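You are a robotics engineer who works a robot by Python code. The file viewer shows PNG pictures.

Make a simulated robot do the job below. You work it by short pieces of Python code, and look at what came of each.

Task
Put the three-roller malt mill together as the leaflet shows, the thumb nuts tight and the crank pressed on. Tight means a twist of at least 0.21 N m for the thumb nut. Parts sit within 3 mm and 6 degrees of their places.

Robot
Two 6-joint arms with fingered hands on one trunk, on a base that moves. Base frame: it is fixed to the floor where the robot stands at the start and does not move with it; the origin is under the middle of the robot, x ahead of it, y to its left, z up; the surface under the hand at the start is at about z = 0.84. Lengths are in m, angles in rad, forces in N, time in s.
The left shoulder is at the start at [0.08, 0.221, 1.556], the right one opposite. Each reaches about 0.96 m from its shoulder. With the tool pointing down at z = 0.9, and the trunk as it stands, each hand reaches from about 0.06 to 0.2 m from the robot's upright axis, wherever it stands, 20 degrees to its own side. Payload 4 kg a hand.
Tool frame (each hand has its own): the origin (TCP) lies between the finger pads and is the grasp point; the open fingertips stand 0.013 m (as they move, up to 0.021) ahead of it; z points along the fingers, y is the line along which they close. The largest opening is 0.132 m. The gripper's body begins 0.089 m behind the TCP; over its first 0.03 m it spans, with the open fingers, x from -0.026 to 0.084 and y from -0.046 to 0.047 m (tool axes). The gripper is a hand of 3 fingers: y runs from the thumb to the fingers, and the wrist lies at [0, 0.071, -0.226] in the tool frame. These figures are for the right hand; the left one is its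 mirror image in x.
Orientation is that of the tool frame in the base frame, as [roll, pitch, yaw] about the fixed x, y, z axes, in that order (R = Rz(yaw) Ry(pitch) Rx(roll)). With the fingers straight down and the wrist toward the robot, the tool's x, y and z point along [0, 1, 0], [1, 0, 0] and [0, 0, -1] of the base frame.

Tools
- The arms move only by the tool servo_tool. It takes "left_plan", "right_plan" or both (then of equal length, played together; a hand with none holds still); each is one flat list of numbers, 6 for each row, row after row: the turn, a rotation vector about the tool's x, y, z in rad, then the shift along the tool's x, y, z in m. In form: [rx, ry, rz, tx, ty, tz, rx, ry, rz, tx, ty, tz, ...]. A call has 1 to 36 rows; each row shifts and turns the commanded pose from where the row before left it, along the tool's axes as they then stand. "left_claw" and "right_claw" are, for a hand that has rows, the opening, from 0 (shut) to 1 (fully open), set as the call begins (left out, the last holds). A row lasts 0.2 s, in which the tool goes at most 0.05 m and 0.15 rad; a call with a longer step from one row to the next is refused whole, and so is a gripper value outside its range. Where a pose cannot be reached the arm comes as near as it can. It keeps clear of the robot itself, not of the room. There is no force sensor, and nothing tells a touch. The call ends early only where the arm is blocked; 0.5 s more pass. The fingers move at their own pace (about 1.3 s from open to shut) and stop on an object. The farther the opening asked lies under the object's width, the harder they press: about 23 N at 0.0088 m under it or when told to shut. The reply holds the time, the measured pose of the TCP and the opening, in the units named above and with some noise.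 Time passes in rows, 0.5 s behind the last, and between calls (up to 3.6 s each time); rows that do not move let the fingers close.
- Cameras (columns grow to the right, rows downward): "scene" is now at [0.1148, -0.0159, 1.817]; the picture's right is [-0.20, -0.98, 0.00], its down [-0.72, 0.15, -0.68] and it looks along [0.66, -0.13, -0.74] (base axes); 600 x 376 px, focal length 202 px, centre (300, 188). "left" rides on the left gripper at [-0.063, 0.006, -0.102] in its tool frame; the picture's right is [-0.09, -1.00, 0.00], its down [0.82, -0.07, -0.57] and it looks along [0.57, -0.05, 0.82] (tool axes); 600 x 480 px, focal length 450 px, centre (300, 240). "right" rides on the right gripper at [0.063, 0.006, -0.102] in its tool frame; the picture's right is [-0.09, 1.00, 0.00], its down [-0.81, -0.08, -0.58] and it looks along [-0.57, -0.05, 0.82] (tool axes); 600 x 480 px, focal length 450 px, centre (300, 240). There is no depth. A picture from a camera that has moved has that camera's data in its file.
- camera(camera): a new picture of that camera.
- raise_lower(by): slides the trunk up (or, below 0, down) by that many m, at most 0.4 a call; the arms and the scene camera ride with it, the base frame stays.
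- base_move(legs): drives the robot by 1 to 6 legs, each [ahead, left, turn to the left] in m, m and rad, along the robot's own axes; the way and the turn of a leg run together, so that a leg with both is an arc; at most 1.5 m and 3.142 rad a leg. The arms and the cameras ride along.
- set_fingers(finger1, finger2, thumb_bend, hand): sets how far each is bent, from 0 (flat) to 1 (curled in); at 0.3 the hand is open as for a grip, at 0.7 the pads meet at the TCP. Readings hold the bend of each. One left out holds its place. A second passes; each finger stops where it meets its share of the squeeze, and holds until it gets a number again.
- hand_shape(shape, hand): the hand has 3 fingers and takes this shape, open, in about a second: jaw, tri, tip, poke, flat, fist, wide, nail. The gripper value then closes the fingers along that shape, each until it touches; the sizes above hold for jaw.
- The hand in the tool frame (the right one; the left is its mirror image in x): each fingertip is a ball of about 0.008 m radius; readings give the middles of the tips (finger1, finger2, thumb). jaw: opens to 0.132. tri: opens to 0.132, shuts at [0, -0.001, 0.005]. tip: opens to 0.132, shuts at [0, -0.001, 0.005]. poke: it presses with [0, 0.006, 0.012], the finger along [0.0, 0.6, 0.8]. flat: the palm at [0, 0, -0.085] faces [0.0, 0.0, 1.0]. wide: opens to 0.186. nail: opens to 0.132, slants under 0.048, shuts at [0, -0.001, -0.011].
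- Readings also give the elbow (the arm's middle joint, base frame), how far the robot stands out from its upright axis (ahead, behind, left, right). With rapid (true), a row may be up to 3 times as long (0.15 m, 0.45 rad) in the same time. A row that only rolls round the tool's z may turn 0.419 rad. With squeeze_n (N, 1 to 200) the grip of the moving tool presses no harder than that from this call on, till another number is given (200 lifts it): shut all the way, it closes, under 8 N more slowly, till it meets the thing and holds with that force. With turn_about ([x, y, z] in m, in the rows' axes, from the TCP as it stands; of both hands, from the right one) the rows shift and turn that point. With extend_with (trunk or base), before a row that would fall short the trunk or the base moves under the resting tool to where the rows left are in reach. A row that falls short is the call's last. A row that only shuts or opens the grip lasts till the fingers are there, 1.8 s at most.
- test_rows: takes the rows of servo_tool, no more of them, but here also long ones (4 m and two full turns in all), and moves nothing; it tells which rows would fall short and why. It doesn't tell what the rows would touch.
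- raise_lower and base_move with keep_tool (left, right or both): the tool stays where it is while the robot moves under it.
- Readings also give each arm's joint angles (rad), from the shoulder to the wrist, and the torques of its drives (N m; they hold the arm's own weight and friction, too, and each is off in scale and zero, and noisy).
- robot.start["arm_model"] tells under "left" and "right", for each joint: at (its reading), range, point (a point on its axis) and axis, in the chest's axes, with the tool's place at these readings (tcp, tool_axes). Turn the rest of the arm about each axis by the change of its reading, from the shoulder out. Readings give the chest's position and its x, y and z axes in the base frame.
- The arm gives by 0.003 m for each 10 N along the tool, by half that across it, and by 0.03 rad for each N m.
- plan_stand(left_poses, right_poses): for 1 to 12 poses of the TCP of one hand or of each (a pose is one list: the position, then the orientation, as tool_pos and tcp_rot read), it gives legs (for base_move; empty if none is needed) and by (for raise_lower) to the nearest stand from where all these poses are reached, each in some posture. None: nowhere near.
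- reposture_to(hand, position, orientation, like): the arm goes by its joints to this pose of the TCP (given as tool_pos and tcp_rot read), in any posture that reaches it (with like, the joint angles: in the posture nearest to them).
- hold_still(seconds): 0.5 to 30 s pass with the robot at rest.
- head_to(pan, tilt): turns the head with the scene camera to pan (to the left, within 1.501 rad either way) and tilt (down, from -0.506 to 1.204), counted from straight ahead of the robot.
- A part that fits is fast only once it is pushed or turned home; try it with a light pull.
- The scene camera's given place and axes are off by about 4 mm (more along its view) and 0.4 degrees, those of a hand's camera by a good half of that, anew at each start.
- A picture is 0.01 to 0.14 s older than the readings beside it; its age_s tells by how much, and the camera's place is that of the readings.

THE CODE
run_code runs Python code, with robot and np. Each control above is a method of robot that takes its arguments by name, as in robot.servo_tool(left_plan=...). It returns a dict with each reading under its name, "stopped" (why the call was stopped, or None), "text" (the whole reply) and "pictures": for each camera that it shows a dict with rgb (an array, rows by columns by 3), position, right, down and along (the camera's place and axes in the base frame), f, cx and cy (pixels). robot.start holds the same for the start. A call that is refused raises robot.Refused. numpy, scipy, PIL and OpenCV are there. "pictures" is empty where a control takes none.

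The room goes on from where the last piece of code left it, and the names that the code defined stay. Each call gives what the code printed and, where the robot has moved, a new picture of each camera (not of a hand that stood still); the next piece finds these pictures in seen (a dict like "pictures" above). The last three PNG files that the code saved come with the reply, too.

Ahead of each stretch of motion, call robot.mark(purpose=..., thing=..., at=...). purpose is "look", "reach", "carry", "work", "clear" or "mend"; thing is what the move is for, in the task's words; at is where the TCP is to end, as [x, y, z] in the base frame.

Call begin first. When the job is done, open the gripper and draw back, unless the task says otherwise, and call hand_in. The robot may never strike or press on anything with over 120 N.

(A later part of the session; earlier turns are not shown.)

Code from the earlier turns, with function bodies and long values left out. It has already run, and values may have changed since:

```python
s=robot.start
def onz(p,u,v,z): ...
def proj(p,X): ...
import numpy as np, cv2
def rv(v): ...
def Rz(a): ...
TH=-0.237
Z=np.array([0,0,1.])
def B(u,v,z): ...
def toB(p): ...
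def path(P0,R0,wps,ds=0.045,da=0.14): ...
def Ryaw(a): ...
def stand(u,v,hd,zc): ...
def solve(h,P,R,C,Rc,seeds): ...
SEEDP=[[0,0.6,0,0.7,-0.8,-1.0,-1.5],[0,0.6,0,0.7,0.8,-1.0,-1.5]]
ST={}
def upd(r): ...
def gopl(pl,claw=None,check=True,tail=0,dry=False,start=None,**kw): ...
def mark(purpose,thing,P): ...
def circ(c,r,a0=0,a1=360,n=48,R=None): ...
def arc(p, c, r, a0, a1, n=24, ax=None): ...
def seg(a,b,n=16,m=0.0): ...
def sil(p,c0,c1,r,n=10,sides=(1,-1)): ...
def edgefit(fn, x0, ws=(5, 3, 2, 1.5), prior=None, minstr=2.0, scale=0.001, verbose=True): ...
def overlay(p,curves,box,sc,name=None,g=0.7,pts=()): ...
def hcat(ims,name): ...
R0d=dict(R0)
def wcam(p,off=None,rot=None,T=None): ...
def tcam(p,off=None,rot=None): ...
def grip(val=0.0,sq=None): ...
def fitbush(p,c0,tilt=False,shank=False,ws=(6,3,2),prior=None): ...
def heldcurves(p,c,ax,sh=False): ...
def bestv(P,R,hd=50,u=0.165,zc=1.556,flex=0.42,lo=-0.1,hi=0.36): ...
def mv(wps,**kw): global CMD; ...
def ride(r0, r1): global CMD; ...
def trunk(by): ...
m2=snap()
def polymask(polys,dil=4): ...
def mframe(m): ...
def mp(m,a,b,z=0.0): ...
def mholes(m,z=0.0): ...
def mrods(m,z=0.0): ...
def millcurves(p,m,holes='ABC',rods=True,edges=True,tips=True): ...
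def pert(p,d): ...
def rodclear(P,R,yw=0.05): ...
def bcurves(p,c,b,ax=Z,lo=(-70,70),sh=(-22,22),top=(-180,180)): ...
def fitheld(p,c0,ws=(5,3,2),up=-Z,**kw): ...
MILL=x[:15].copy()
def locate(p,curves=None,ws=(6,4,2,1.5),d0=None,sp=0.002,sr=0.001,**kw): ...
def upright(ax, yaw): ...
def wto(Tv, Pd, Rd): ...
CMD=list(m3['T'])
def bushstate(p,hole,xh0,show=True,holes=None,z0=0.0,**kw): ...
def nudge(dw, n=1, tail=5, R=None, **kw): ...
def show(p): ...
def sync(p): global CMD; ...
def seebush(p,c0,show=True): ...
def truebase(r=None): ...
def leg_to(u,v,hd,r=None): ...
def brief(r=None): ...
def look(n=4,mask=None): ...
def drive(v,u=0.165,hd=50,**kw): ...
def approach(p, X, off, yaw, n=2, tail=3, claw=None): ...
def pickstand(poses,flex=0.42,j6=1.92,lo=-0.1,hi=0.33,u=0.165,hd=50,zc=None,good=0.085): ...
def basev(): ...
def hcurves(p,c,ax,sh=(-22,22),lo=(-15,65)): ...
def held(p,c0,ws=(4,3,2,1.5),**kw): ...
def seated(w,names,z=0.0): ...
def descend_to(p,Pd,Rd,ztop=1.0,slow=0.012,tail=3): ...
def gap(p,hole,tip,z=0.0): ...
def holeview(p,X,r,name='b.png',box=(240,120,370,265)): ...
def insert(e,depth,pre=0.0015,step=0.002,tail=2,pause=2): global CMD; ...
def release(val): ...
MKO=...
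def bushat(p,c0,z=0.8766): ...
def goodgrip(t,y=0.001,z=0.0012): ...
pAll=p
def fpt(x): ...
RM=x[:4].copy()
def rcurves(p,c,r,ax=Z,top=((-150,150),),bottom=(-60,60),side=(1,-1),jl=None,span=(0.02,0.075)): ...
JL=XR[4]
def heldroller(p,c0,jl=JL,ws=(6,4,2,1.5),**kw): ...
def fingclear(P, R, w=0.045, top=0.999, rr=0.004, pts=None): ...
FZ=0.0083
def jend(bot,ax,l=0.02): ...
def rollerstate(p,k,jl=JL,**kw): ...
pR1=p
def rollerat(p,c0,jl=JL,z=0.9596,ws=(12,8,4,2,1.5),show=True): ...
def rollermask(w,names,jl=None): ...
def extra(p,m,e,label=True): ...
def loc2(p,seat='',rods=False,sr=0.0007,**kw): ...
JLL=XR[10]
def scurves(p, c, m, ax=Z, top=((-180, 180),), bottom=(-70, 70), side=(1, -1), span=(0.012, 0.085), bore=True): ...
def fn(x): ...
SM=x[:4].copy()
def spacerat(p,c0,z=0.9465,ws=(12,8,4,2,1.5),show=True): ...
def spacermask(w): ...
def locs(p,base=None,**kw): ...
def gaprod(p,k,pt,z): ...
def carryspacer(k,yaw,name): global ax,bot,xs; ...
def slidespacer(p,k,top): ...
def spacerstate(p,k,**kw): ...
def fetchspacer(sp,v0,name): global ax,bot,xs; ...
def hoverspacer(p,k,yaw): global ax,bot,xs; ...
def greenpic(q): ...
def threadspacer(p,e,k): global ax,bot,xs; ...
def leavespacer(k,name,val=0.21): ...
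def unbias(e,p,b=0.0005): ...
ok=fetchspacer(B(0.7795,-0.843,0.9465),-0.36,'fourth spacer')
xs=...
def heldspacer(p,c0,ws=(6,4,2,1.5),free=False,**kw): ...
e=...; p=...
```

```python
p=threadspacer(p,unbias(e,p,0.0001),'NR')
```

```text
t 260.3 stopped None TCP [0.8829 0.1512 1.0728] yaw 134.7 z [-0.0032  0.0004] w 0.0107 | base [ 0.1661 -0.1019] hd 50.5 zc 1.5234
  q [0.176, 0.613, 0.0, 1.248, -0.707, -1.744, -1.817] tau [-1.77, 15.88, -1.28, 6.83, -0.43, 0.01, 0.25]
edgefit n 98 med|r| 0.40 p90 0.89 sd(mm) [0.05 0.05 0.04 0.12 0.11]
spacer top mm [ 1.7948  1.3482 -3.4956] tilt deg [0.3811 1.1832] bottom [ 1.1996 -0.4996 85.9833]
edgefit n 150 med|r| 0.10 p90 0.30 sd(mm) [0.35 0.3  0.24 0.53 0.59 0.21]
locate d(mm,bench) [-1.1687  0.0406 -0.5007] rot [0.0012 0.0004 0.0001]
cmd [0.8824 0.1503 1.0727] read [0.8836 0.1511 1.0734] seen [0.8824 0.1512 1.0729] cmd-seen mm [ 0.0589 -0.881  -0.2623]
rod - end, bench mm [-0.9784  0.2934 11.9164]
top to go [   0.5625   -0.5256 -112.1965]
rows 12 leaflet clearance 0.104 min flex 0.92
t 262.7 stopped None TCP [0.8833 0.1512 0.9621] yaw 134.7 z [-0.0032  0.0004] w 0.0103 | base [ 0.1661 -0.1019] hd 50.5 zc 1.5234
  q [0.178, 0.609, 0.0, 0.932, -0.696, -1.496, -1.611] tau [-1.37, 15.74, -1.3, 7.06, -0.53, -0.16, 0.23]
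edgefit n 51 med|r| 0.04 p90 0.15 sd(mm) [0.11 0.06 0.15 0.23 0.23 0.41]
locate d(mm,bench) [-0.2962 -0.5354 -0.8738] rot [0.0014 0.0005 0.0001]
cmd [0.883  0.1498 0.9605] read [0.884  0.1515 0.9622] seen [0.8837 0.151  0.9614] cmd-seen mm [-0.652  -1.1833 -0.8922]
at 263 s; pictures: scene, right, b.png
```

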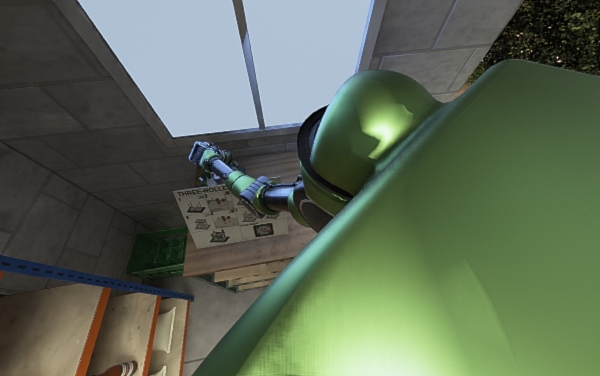

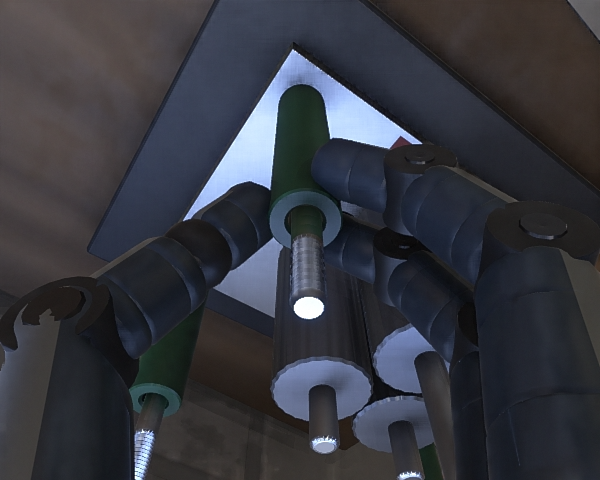

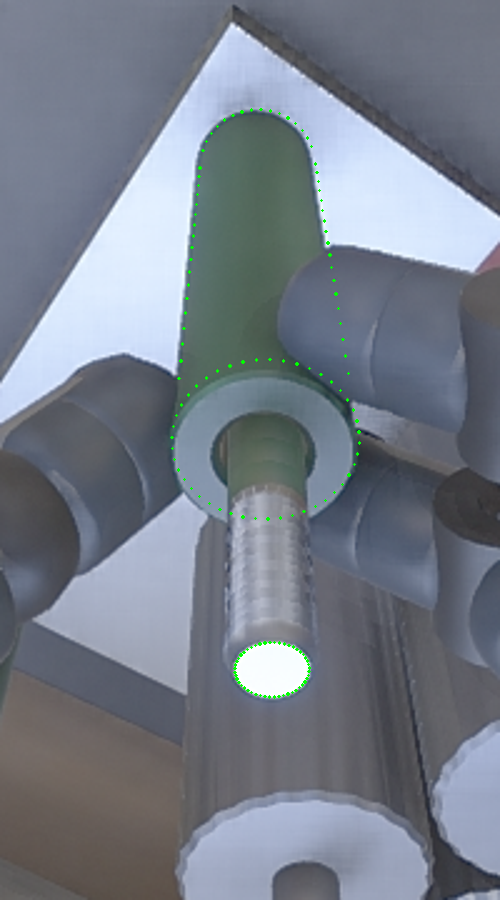

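```python
leavespacer('NR','fourth spacer',0.22)
pS=look(); locs(pS,base=MKO)
w=pert(pS,pS['d']); cv=[]
for k,c in mrods(MILL,0.0895).items(): cv+=scurves(w,c,SM,bore=False,side=None,bottom=None)
overlay(w,cv+pS['cv'],(0,0,600,480),2,'a.png',g=0.6)
Pp=B(0.69,-0.42,0.887)
for v0 in (-0.42,-0.48,-0.55):
    C_,Rc_=stand(0.165,v0,50,1.523)
    for z in (0.887,1.05):
        q,e,cl=solve('right',np.r_[Pp[:2],z],Ryaw(175.5),C_,Rc_,SEEDP); print(v0,z,q,round(e,4))
for v0 in (-0.12,-0.06,0.0):
    C_,Rc_=stand(0.165,v0,50,1.523)
    for z in (0.975,1.05):
        q,e,cl=solve('right',np.r_[mp(MILL,0,0)[:2],z],Ryaw(184.9),C_,Rc_,SEEDP); print(v0,z,q,round(e,4),round(cl,3))
```

```text
t 263.9 stopped None TCP [0.8831 0.1511 0.9623] yaw 134.7 z [-0.0032  0.0004] w 0.0294 | base [ 0.166  -0.1019] hd 50.5 zc 1.5234
  q [0.178, 0.607, 0.0, 0.932, -0.696, -1.497, -1.611] tau [-1.97, 15.96, -1.33, 6.66, -0.42, -0.17, 0.24]
rows 3 leaflet clearance 0.121 min flex 1.01
t 265.1 stopped None TCP [0.8834 0.1511 1.0519] yaw 134.7 z [-0.0018  0.0018] w 0.0297 | base [ 0.1659 -0.1019] hd 50.5 zc 1.5234
  q [0.176, 0.602, 0.0, 1.201, -0.702, -1.7, -1.778] tau [-2.03, 15.92, -1.22, 6.95, -0.45, -0.22, 0.2]
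edgefit n 117 med|r| 0.18 p90 0.33 sd(mm) [0.11 0.09 0.18 0.21 0.22 0.24]
locate d(mm,bench) [-1.1088 -0.2838 -0.8749] rot [ 0.0007 -0.0001  0.0009]
-0.42 0.887 [ 0.5119 -0.3391  0.      1.9035 -0.3454 -0.9468 -2.59  ] 0.0
-0.42 1.05 [ 0.5109 -0.2776  0.      2.3389 -0.2822 -1.4209 -2.753 ] 0.0
-0.48 0.887 [ 0.3097 -0.2679  0.      1.8476 -0.4632 -1.0407 -2.3753] 0.0
-0.48 1.05 [ 0.3092 -0.2014  0.      2.2747 -0.3974 -1.4914 -2.5888] 0.0
-0.55 0.887 [ 0.1251 -0.1549  0.      1.7478 -0.5469 -1.1419 -2.2004] 0.0001
-0.55 1.05 [ 0.125  -0.0858  0.      2.1644 -0.4927 -1.5656 -2.4456] 0.0
-0.12 0.975 [ 0.1427  0.8085  0.      0.6132 -0.515  -0.9026 -2.2824] 0.0 0.133
-0.12 1.05 [ 0.1427  0.7611  0.      0.9216 -0.4406 -1.1348 -2.423 ] 0.0 0.178
-0.06 0.975 [ 0.2184  0.6229  0.      0.9499 -0.4238 -1.0034 -2.4489] 0.0 0.117
-0.06 1.05 [ 0.2183  0.6238  0.      1.1667 -0.3807 -1.204  -2.5441] 0.0 0.162
0.0 0.975 [ 0.3039  0.5003  0.      1.1557 -0.353  -1.0481 -2.5783] 0.0 0.107
0.0 1.05 [ 0.3038  0.519   0.      1.3444 -0.322  -1.2438 -2.6533] 0.0001 0.151
at 265 s; pictures: scene, right, a.png
```

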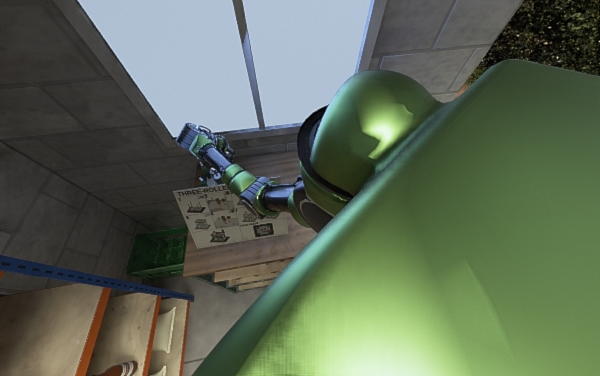

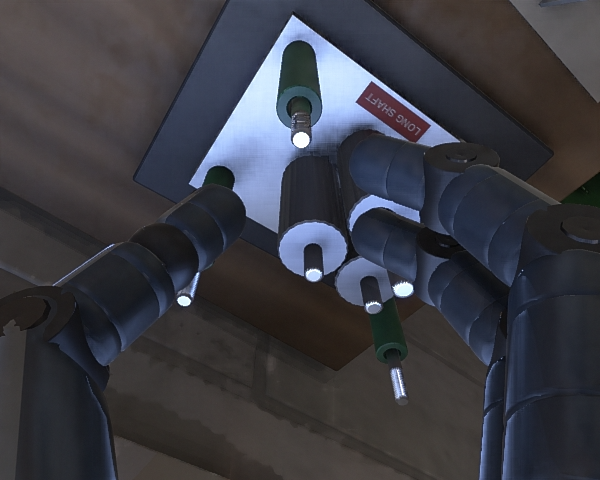

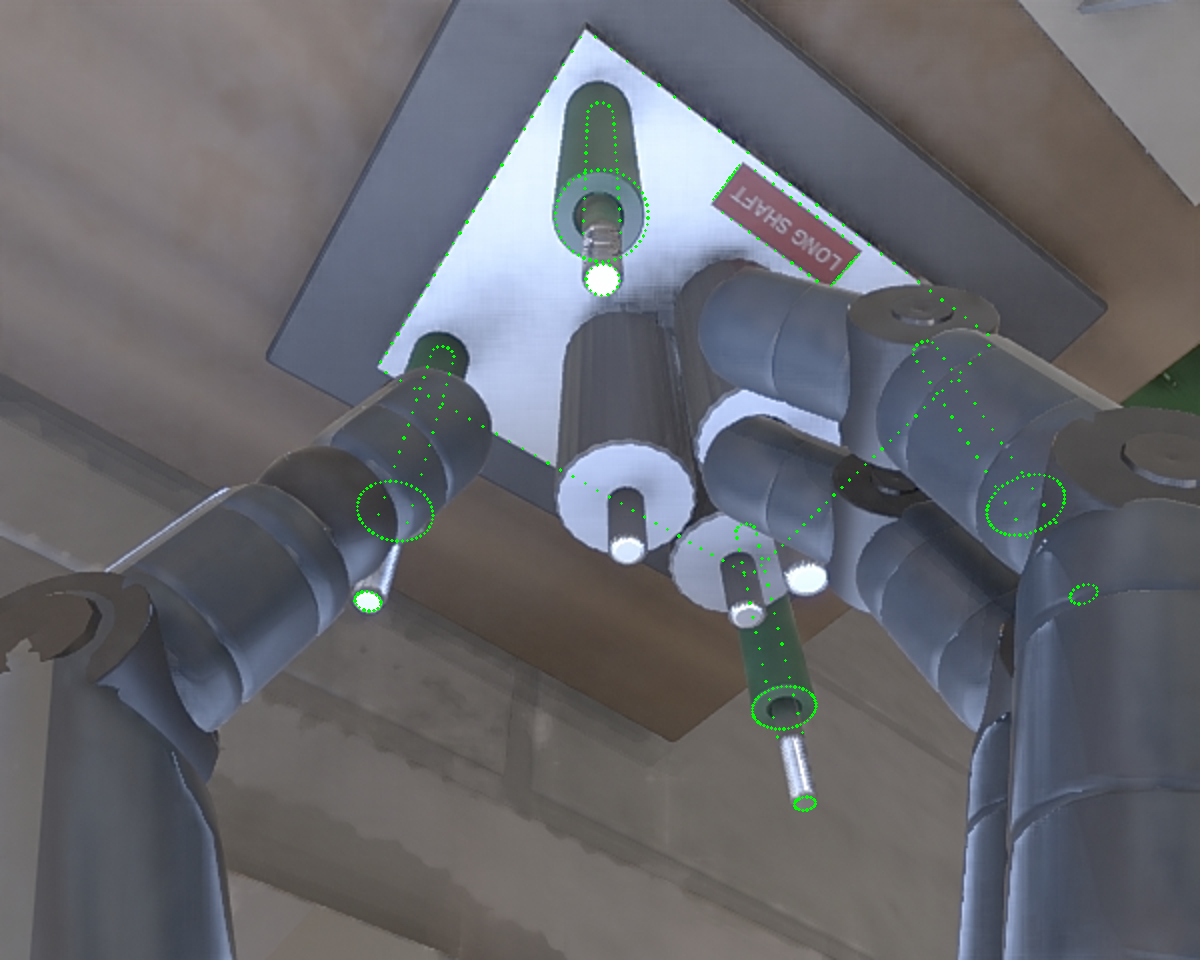

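```python
w=pert(pS,pS['d']); w.pop('mask'); JT={}
for k,l in (('A',JLL),('B',JL),('C',JL)):
    c=mholes(MILL,FZ+0.0793+l)[k]
    x=edgefit(lambda x:[(w,arc(w,np.r_[x,c[2]-0.001],RM[3],100,260,14))],c[:2],ws=(4,2,1.5),verbose=False); JT[k]=np.r_[x,c[2]]
    print(k,toB(JT[k]-c)*1000)
w2=pert(pAll,pAll['d'])
def dark(p,m,d):
    c=[mp(m,a*d[0],b*d[1],-d[2]) for a,b in((1,1),(1,-1),(-1,-1),(-1,1))]
    return [(p,seg(c[i],c[(i+1)%4],40,0.03)) for i in range(4)]
ws_=[pert(q,q['d']) for q in (pS,pAll,pR1)]+[wcam(m2)]
DK=edgefit(lambda d:sum([dark(w,MILL,d)[:(4 if i==0 else 2)] for i,w in enumerate(ws_)],[]),[0.094,0.12,0.02],ws=(6,4,2,1.5)); print(DK)
overlay(ws_[0],dark(ws_[0],MILL,DK),(100,0,600,300),2,'a.png')
mark('reach','top plate',Pp)
drive(-0.45)
mv([(B(0.83,-0.29,1.05),Ryaw(148)),(B(0.70,-0.43,1.03),Ryaw(172)),(B(0.69,-0.435,1.0),Ryaw(175.5))],claw=1.0,tail=2)
r=upd(robot.hand_shape(shape='wide',hand='right')); brief(); print(r['right_fingertips'])
t1=look()
```

```text
A [-0.9287 -0.2748  0.    ]
B [1.0182 0.4351 0.    ]
C [0.7506 0.2478 0.    ]
edgefit n 152 med|r| 0.44 p90 0.87 sd(mm) [0.05 0.08 0.11]
[0.0928 0.1192 0.0143]
t 267.9 stopped None TCP [ 0.8889 -0.2002  1.0503] yaw 134.7 z [-0.0018  0.0018] w 0.0296 | base [ 0.172  -0.4536] hd 50.5 zc 1.5235
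  q [0.176, 0.602, 0.0, 1.203, -0.702, -1.7, -1.78] tau [-2.11, 16.21, -1.24, 7.18, -0.34, 0.0, 0.3]
rows 11 leaflet clearance 0.212 min flex 1.38
t 270.3 stopped None TCP [ 0.6909 -0.433   1.0012] yaw 175.3 z [0.0027 0.0008] w 0.1316 | base [ 0.1706 -0.4524] hd 50.5 zc 1.5245
  q [0.461, -0.339, 0.0, 2.229, -0.328, -1.267, -2.642] tau [-1.14, 1.85, -1.45, 7.27, -0.06, 0.29, 0.19]
t 271.2 stopped None TCP [ 0.6906 -0.4333  1.0014] yaw 175.3 z [0.0027 0.0018] w 0.1848 | base [ 0.1701 -0.4527] hd 50.5 zc 1.5245
  q [0.461, -0.339, 0.0, 2.229, -0.328, -1.269, -2.642] tau [-1.67, 2.61, -1.2, 7.1, -0.14, 0.24, 0.25]
[[0.0116, 0.1019, -0.0119], [-0.0111, 0.1009, -0.0117], [-0.0003, -0.1016, -0.0141]]
at 271 s; pictures: scene, right, left, a.png
```

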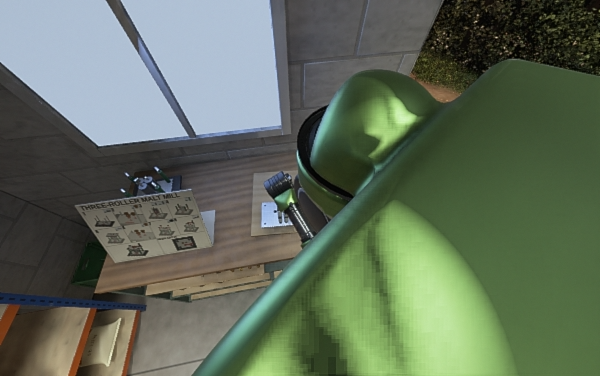

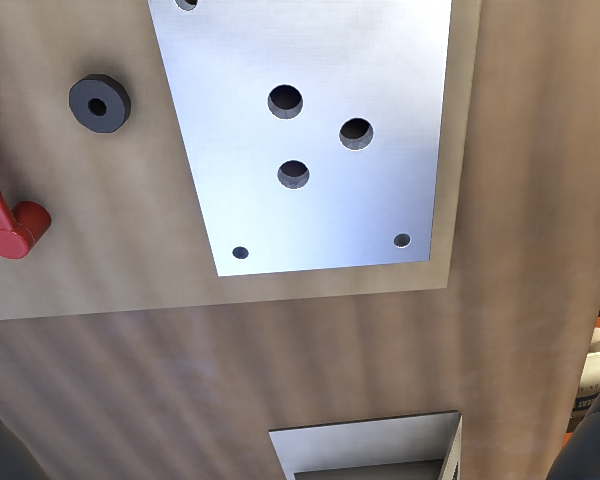

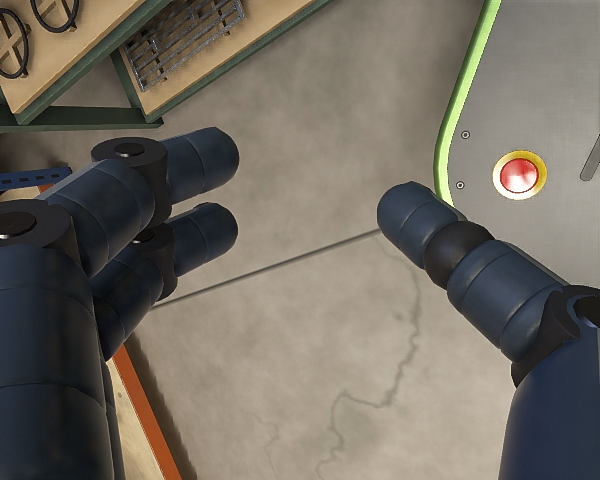

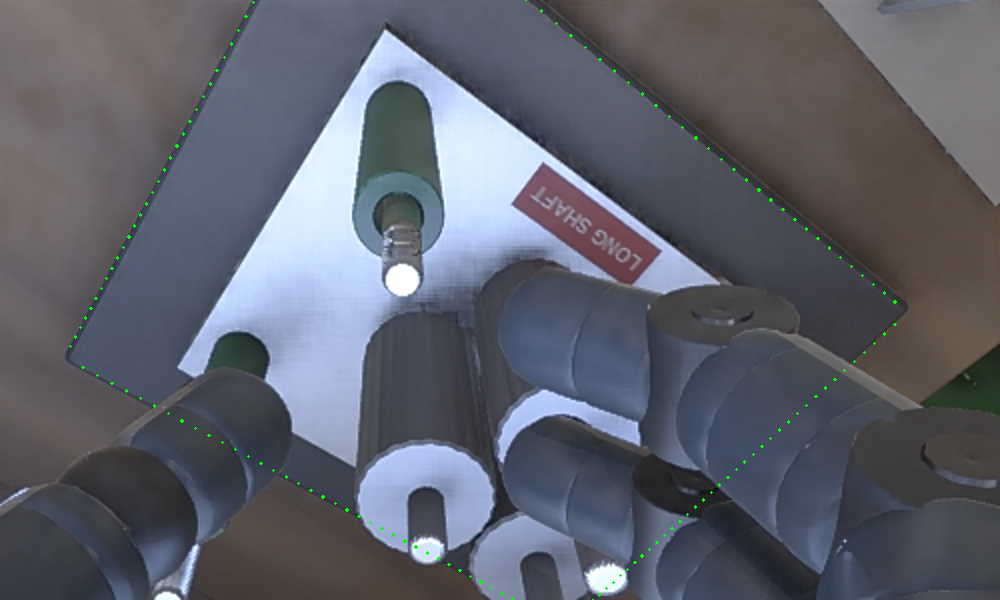

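```python
def platecurves(p,O,R,d,thick=False,corners=True,holes='ABC',edges=(0,1,2,3)):
    # d: half a, half b, big hole r, corner hole r, thickness ; R columns a,b,up
    m=MILL; L=lambda a,b,z=0:O+R@np.array([a,b,z]); o=[]
    Hs=dict(A=(m[6],0),B=(m[7],m[8]),C=(m[7],-m[8]))
    for k in holes:
        o.append((p,circ(L(*Hs[k]),d[2],n=32,R=R)))
        if thick: o.append((p,arc(p,L(*Hs[k],-d[4]),d[2],140,220,10,R[:,2])))
    if corners:
        for a in(1,-1):
            for b in (1,-1): o.append((p,circ(L(a*m[10],b*m[11]),d[3],n=20,R=R)))
    c=[L(a*d[0],b*d[1]) for a,b in((1,1),(1,-1),(-1,-1),(-1,1))]
    for i in edges: o.append((p,seg(c[i],c[(i+1)%4],40,0.02)))
    return o
w=wcam(t1)
pts=np.array([onz(w,u,v,0.888) for u,v in [(356,134),(293.3,174.5),(285,101.5)]]); print(toB(pts))
O0=pts.mean(0); a0=0.5*(pts[1]+pts[2])-pts[0]; an=np.arctan2(a0[1],a0[0])
fn=lambda x:platecurves(w,x[:3],Rz(x[3]*10),x[4:9],thick=True)
x=edgefit(fn,np.r_[O0,an/10,0.0647,0.0847,0.0083,0.0044,0.012],ws=(8,5,3,2,1.5)); XP=x.copy()
print(toB(x[:3]),np.degrees(x[3]*10-TH),x[4:]); PD=x[4:9].copy()
overlay(w,fn(x),(130,0,480,300),3.5,'a.png')
```

```text
[[ 0.6663 -0.4078  0.888 ]
 [ 0.7017 -0.3909  0.888 ]
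 [ 0.6986 -0.4303  0.888 ]]
edgefit n 283 med|r| 0.15 p90 0.32 sd(mm) [0.04 0.08 0.17 0.05 0.06 0.1  0.03 0.05 0.19]
[ 0.689  -0.4099  0.8895] -4.465396953183581 [0.0647 0.0847 0.0084 0.0047 0.0142]
at 271 s; pictures: a.png
```

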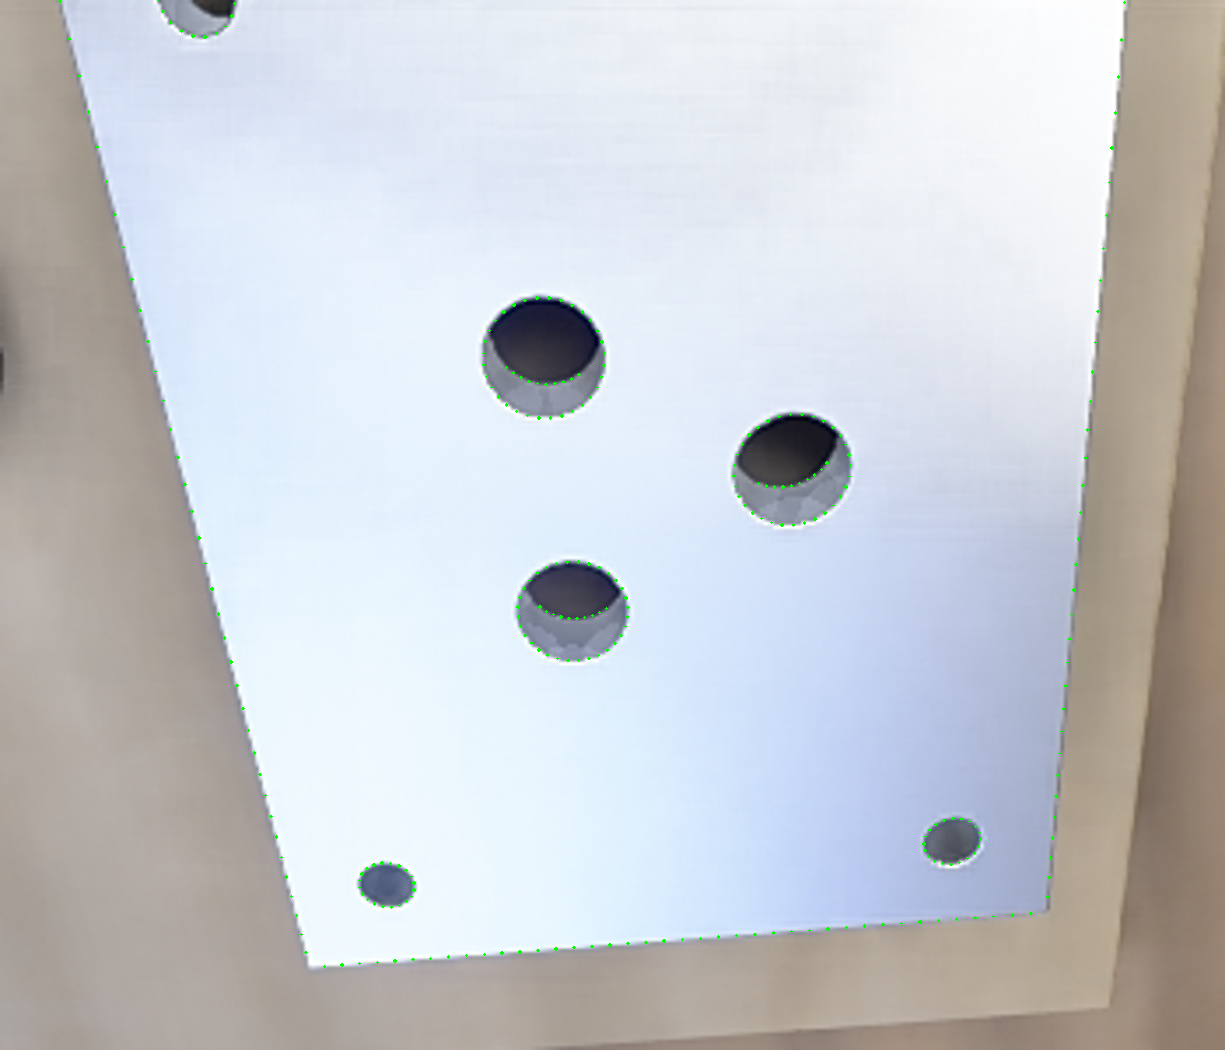

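```python
RPT=np.array([[0,-1,0],[-1,0,0],[0,0,-1.]])  # plate axes (a,b,up) in the tool frame
def heldplate(p,x0=None,ws=(8,5,3,2,1.5),mask=None,**kw):
    q=tcam(p); q.pop('mask',None)
    if mask is not None: q['mask']=mask
    fn=lambda x:platecurves(q,x[:3],rv(x[3:6]*10)@RPT,PD,**kw)
    x=edgefit(fn,np.r_[0,0,-0.004,0,0,0] if x0 is None else x0,ws=ws)
    print('plate centre mm',x[:3]*1000,'rot deg',np.degrees(x[3:]*10)); p['hcv']=fn(x); return x,rv(x[3:6]*10)@RPT
yawP=180+np.degrees(XP[3]*10-TH)
approach(t1,XP[:3],[0,0,-0.004],yawP,claw=0.82)
p=look(); print(ST['r']['right_fingertips']); xp,Rp=heldplate(p)
overlay(tcam(p),p['hcv'],(0,0,600,480),2,'a.png')
```

```text
rows 7 leaflet clearance 0.340 min flex 1.87
t 273.0 stopped None TCP [ 0.6885 -0.4117  0.8845] yaw 175.7 z [ 0.0005 -0.001 ] w 0.1526 | base [ 0.1701 -0.4527] hd 50.5 zc 1.5245
  q [0.379, -0.326, 0.0, 1.874, -0.433, -0.981, -2.428] tau [-1.76, 2.1, -1.57, 7.6, -0.19, 0.19, 0.23]
[[0.012, 0.0839, -0.001], [-0.0118, 0.0838, -0.0012], [-0.0001, -0.0845, -0.0017]]
edgefit n 234 med|r| 0.29 p90 0.82 sd(mm) [0.04 0.03 0.05 0.07 0.06 0.05]
plate centre mm [-1.0053 -0.5814 -6.321 ] rot deg [-0.0735 -0.0684  0.1979]
at 273 s; pictures: scene, right, a.png
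```

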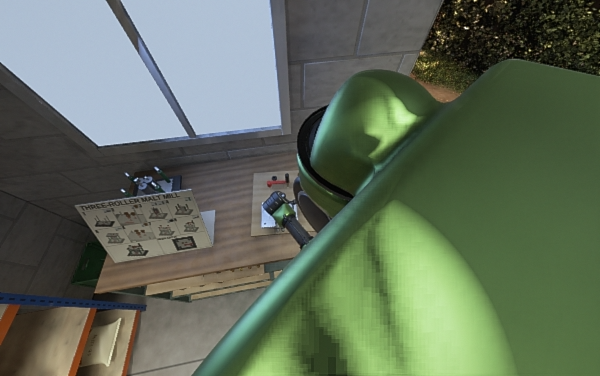

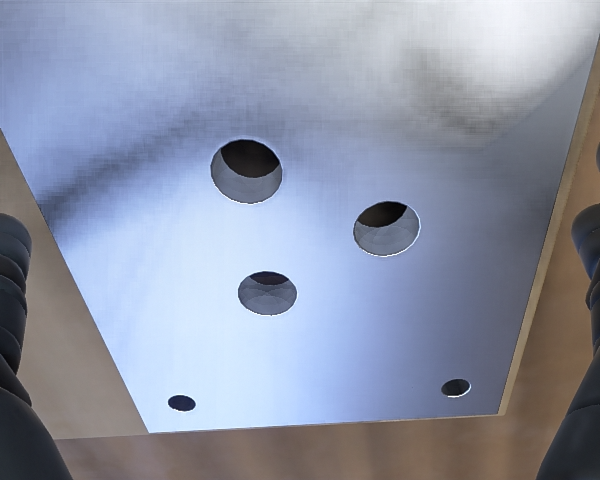

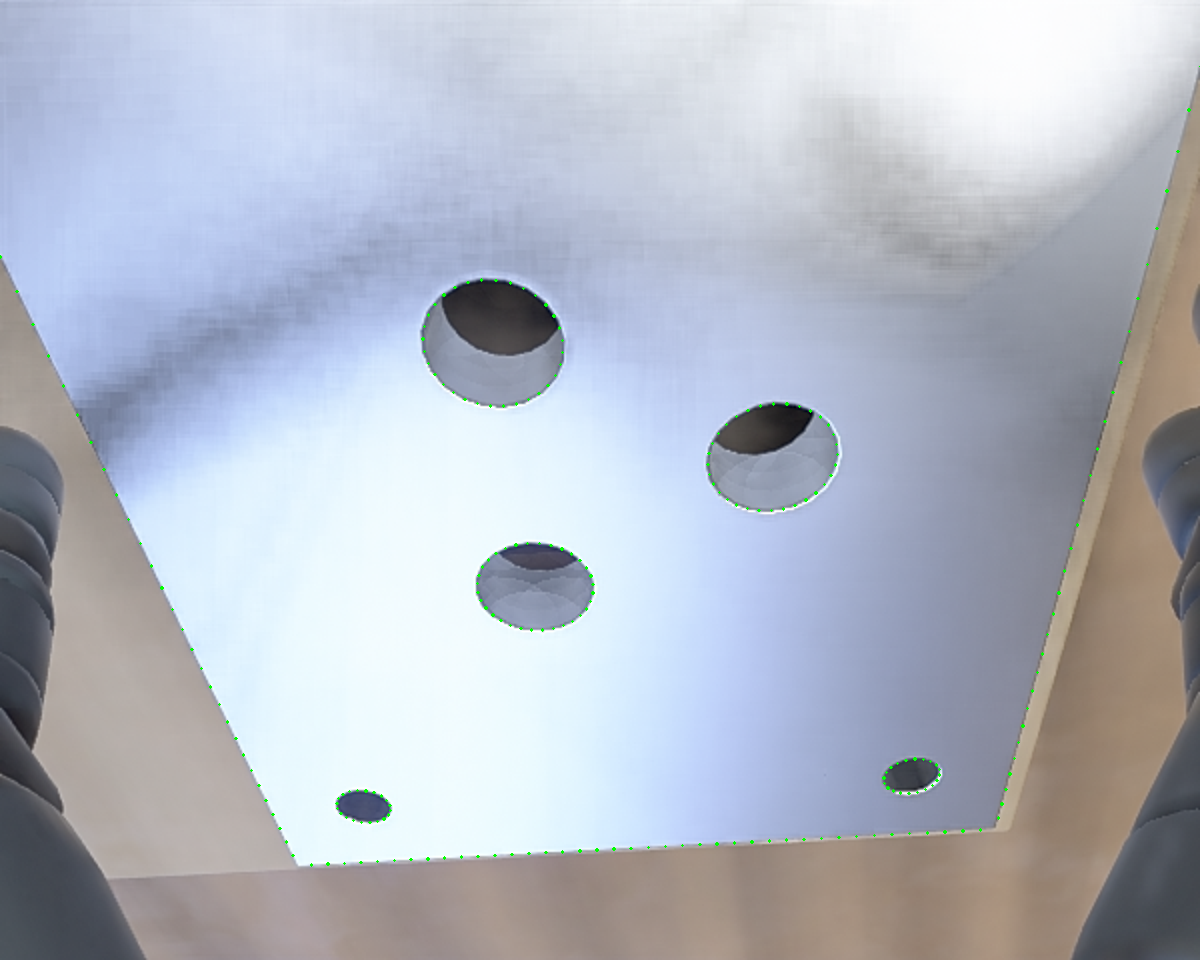

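```python
mv([(CMD[0]+CMD[1]@np.array([xp[0],xp[1]+0.0003,xp[2]+0.0042]),CMD[1])],tail=2,check=False)
grip(0.0,200)
p=look(); xp,Rp=heldplate(p)
overlay(tcam(p),p['hcv'],(0,0,600,480),2,'a.png')
```

```text
t 273.7 stopped None TCP [ 0.6885 -0.4119  0.8866] yaw 175.7 z [ 0.0005 -0.001 ] w 0.1532 | base [ 0.1701 -0.4527] hd 50.5 zc 1.5245
  q [0.379, -0.326, 0.0, 1.881, -0.431, -0.986, -2.431] tau [-2.03, 3.15, -1.13, 7.17, -0.13, 0.12, 0.17]
t 275.3 stopped None TCP [ 0.6885 -0.4114  0.8875] yaw 175.8 z [ 0.0016 -0.0001] w 0.1289 | base [ 0.17   -0.4517] hd 50.5 zc 1.5233
  q [0.377, -0.326, 0.0, 1.883, -0.435, -0.986, -2.429] tau [-1.79, 1.69, -1.66, 6.78, -0.14, 0.02, 0.25]
  tips [[0.0115, 0.0723, 0.0061], [-0.0123, 0.0712, 0.0057], [0.0004, -0.0722, 0.0052]] [0.31, 0.31, 0.31]
edgefit n 231 med|r| 0.24 p90 0.64 sd(mm) [0.04 0.03 0.05 0.07 0.06 0.05]
plate centre mm [-0.4487  0.0659 -3.3104] rot deg [-0.2091 -0.0192  0.1791]
at 275 s; pictures: scene, right, a.png
```

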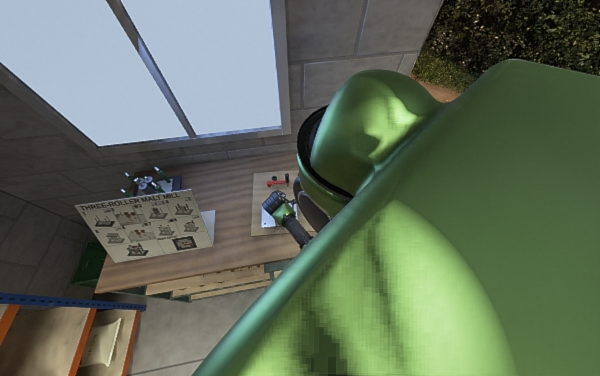

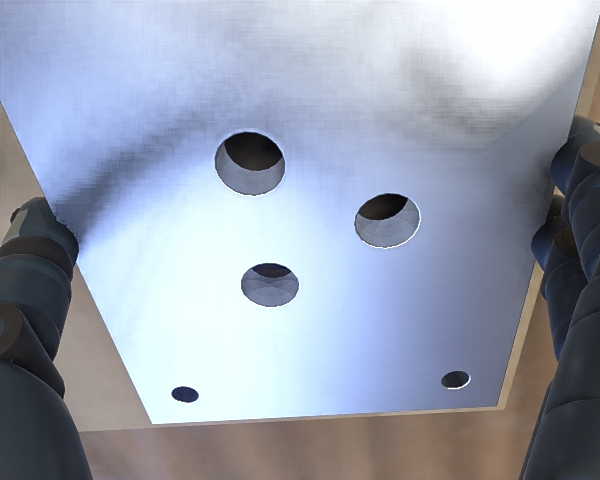

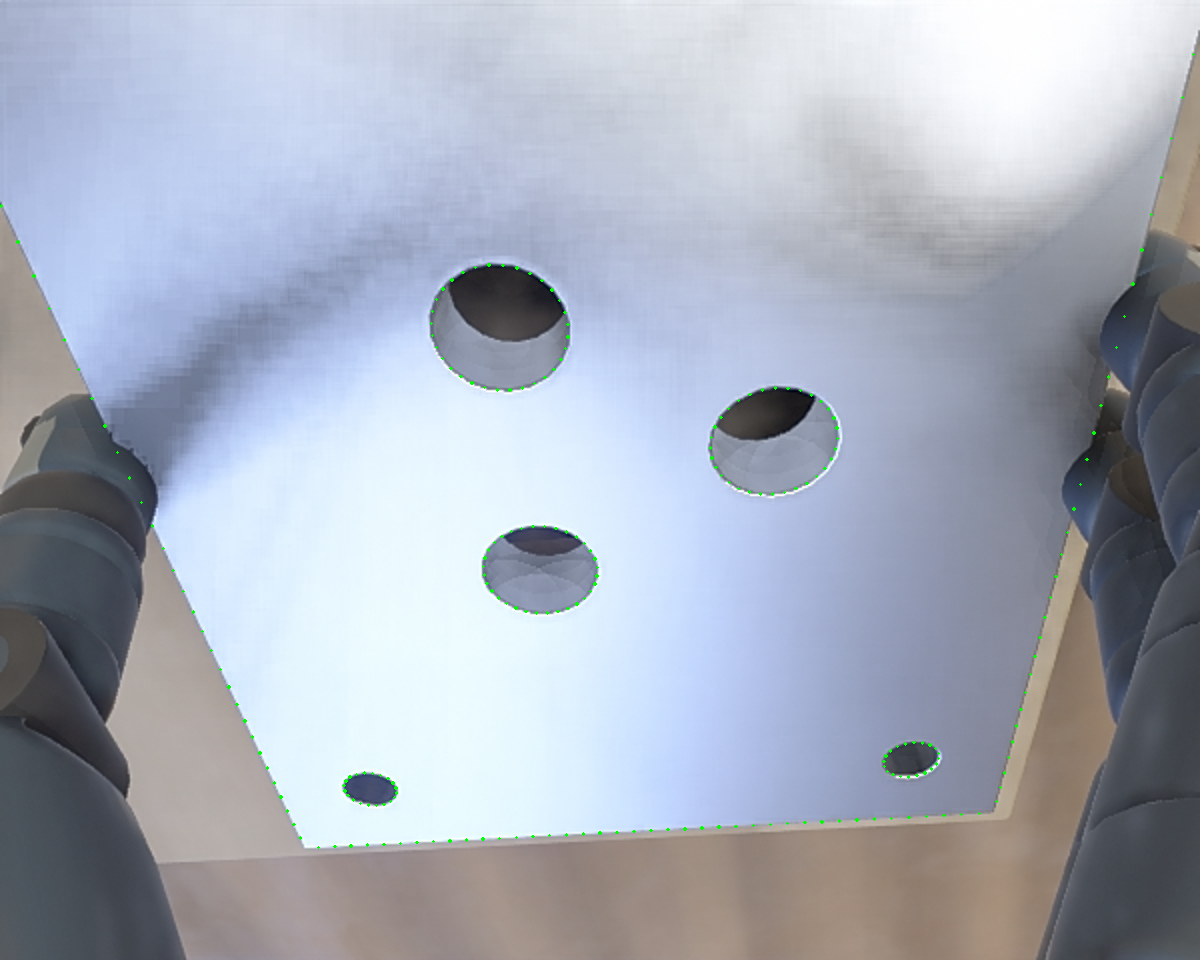

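```python
MKP=polymask([[(0,195),(50,195),(82,235),(80,330),(95,480),(0,480)],[(600,110),(548,150),(528,230),(535,330),(515,480),(600,480)]])
Hc=mp(MILL,0,0,0.09+0.011)
mark('carry','top plate',Hc)
mv([(CMD[0]+Z*0.02,CMD[1],0.007)],tail=2)
p=look(); xp,Rp=heldplate(p,xp,mask=MKP); print(ST['r']['right_fingertips'])
```

```text
rows 5 leaflet clearance 0.340 min flex 1.90
t 276.9 stopped None TCP [ 0.6877 -0.4095  0.9062] yaw 175.7 z [ 0.0005 -0.001 ] w 0.0367 | base [ 0.1703 -0.4516] hd 50.5 zc 1.5233
  q [0.372, -0.332, 0.0, 1.946, -0.421, -1.044, -2.452] tau [-1.85, 3.04, -1.35, 7.09, -0.24, 0.26, 0.21]
edgefit n 69 med|r| 0.57 p90 1.67 sd(mm) [0.16 0.12 0.16 0.18 0.18 0.13]
plate centre mm [ 0.7243  0.1919 -6.4835] rot deg [-2.2382  2.6795  1.8183]
[[0.0126, 0.0224, 0.002], [-0.0123, 0.0214, 0.0019], [-0.0001, -0.0168, -0.0002]]
at 278 s; pictures: scene, right
```

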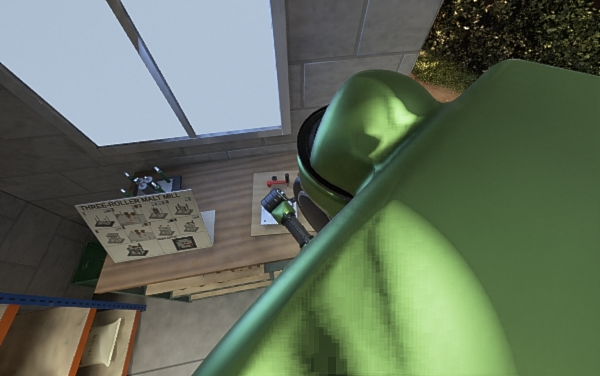

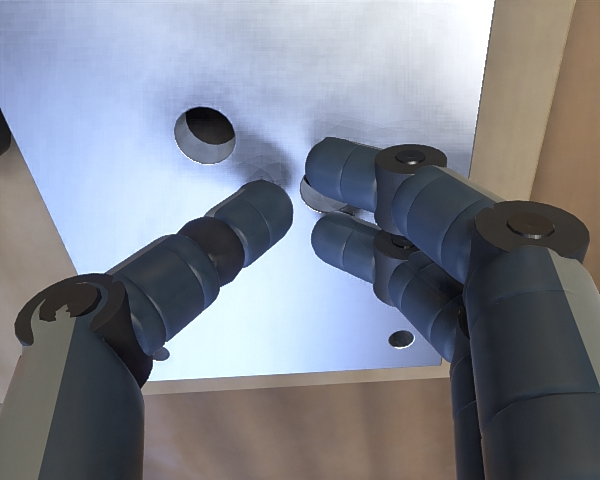

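```python
pSlip=p; w=wcam(p)
for u,v in [(204.5,135),(401.5,339),(160,353)]: print(toB(onz(w,u,v,0.8895)))
c0=onz(w,204.5,135,0.8895)-Rz(XP[3]*10)@np.array([MILL[7],-MILL[8],0])
w['mask']=polymask([[(0,275),(95,275),(150,235),(185,215),(240,178),(295,185),(305,150),(325,135),(452,140),(462,168),(520,200),(600,205),(600,480),(448,480),(448,365),(375,305),(310,258),(290,235),(228,282),(150,365),(145,480),(0,480)]])
fn=lambda x:platecurves(w,x[:3],rv(x[3:6]*10)@Rz(XP[3]*10),PD)
x=edgefit(fn,np.r_[c0,0,0,0],ws=(10,6,3,2,1.5)); print(toB(x[:3]),np.degrees(x[3:]*10),'moved',toB(x[:3]-XP[:3])); XP2=x.copy()
overlay(w,fn(x),(0,0,600,480),2,'a.png')
print(ST['r']['text'])
q=tcam(R0d); print(proj(q,np.array(s['right_fingertips'])))
hcat([overlay(q,[],(0,180,130,480),3,g=0.45,pts=[np.array(s['right_fingertips'][2])]),overlay(q,[],(490,100,600,400),3,g=0.45,pts=np.array(s['right_fingertips'][:2]))],'b.png')
```

```text
[ 0.7115 -0.4315  0.8895]
[ 0.6597 -0.3386  0.8895]
[ 0.755  -0.3464  0.8895]
edgefit n 108 med|r| 0.21 p90 0.54 sd(mm) [0.04 0.06 0.06 0.08 0.12 0.09]
[ 0.702  -0.411   0.8902] [-0.0578 -0.0733 -0.3926] moved [ 0.013  -0.0011  0.0007]
time_s: 276.9
left_tool_pos: [0.1489, -0.2642, 0.6335]
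left_tcp_rot: [2.619, 0.26, 2.234]
left_grip_width: 0.039
left_shape: jaw
left_bend: [0.58, 0.58, 0.58]
left_fingertips: [[-0.0117, 0.0275, 0.0049], [0.0119, 0.0281, 0.0049], [0.0006, -0.0286, 0.0041]]
left_joint angles: [-0.585, -0.34, 0.0, 0.965, 0.508, -0.689, 0.176]
left_joint torques: [0.11, -3.59, -0.8, 3.52, 0.13, 0.09, 0.31]
left_elbow: [-0.0993, -0.2609, 1.1559]
right_tool_pos: [0.5723, -0.5595, 0.9062]
right_tcp_rot: [-3.141, -0.001, -1.882]
right_grip_width: 0.0367
right_shape: wide
right_bend: [0.62, 0.62, 0.61]
right_fingertips: [[0.0126, 0.0224, 0.002], [-0.0123, 0.0214, 0.0019], [-0.0001, -0.0168, -0.0002]]
right_joint angles: [0.372, -0.332, 0.0, 1.946, -0.421, -1.044, -2.452]
right_joint torques: [-1.85, 3.04, -1.35, 7.09, -0.24, 0.26, 0.21]
right_elbow: [0.1748, -0.631, 1.1555]
right joints allow a turn about the tool's z of: [1.396, -0.349]
trunk travel left (down, up): [-0.776, 0.064]
robot x, y, heading: [0.0623, -0.4778, 0.647]
stands out: [0.408, 0.29, 0.349, 0.432]
chest position: [0.0611, -0.4778, 1.5233]
chest axes: [[0.7998, 0.6003, -0.0005], [-0.6003, 0.7998, 0.0001], [0.0004, 0.0002, 1.0]]
head pan, tilt: [-1.052, 1.0]
[[580.1118 147.7651]
 [559.6816 224.6777]
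 [ 42.1268 233.1158]]
at 278 s; pictures: a.png, b.png
```

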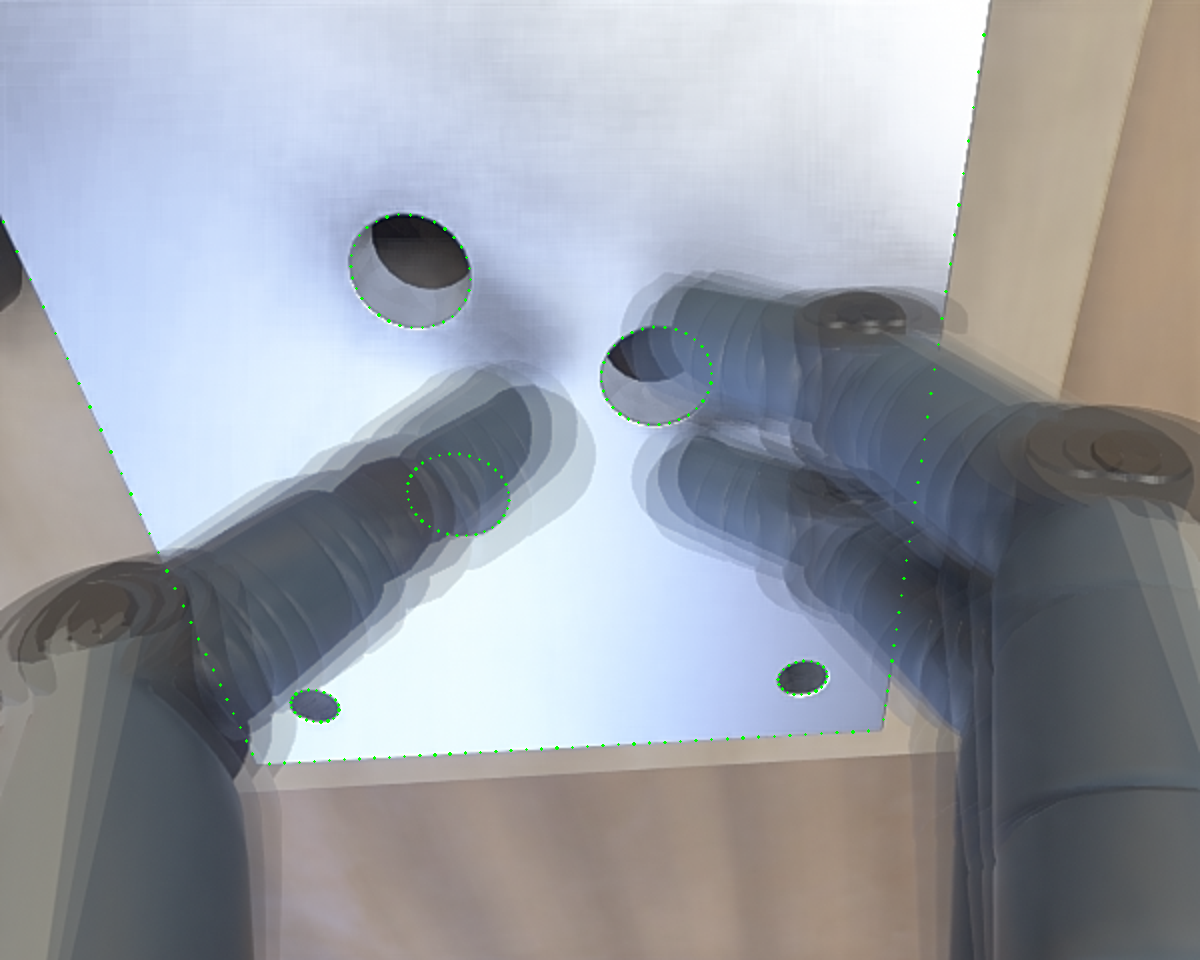

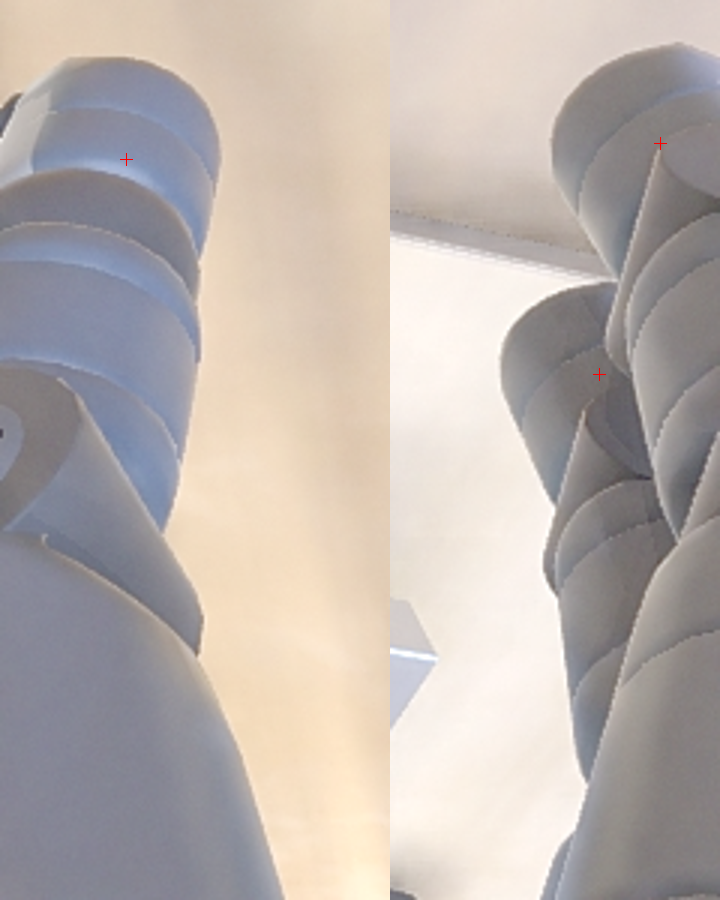

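```python
mark('mend','top plate',XP2[:3])
yawP=180+np.degrees(XP[3]*10-TH+XP2[5]*10); Rd=Ryaw(yawP)
P1,R1=wto(pSlip['T'],XP2[:3]-Rd@np.array([0,0,0.0015]),Rd)
P0,R0_=CMD; a=np.r_[P1[:2],P0[2]+0.012]
pl=[(P0+Z*0.012,R0_),(a,R1)]+[(a,R1)]*6+path(a,R1,[(P1,R1,0.012)])
gopl(pl,claw=0.8,tail=3,start=(P0,R0_)); CMD=[P1,R1]
p=look(); print(ST['r']['right_fingertips']); xp,Rp=heldplate(p,np.r_[0,0,0.0015,0,0,0],ws=(12,8,5,3,2))
```

```text
rows 14 leaflet clearance 0.335 min flex 1.87
t 280.9 stopped None TCP [ 0.7025 -0.4112  0.8916] yaw 174.9 z [0.0007 0.0009] w 0.1502 | base [ 0.1703 -0.4517] hd 50.5 zc 1.5233
  q [0.398, -0.291, 0.0, 1.869, -0.424, -1.005, -2.445] tau [-1.68, 2.88, -1.36, 7.09, -0.23, 0.2, 0.2]
[[0.0116, 0.0824, -0.0002], [-0.012, 0.0822, 0.0007], [-0.0004, -0.0832, -0.0009]]
edgefit n 238 med|r| 0.25 p90 0.72 sd(mm) [0.04 0.03 0.04 0.07 0.06 0.05]
plate centre mm [0.3141 0.9541 0.9722] rot deg [-0.0804 -0.0183 -0.3126]
at 281 s; pictures: scene, right
```

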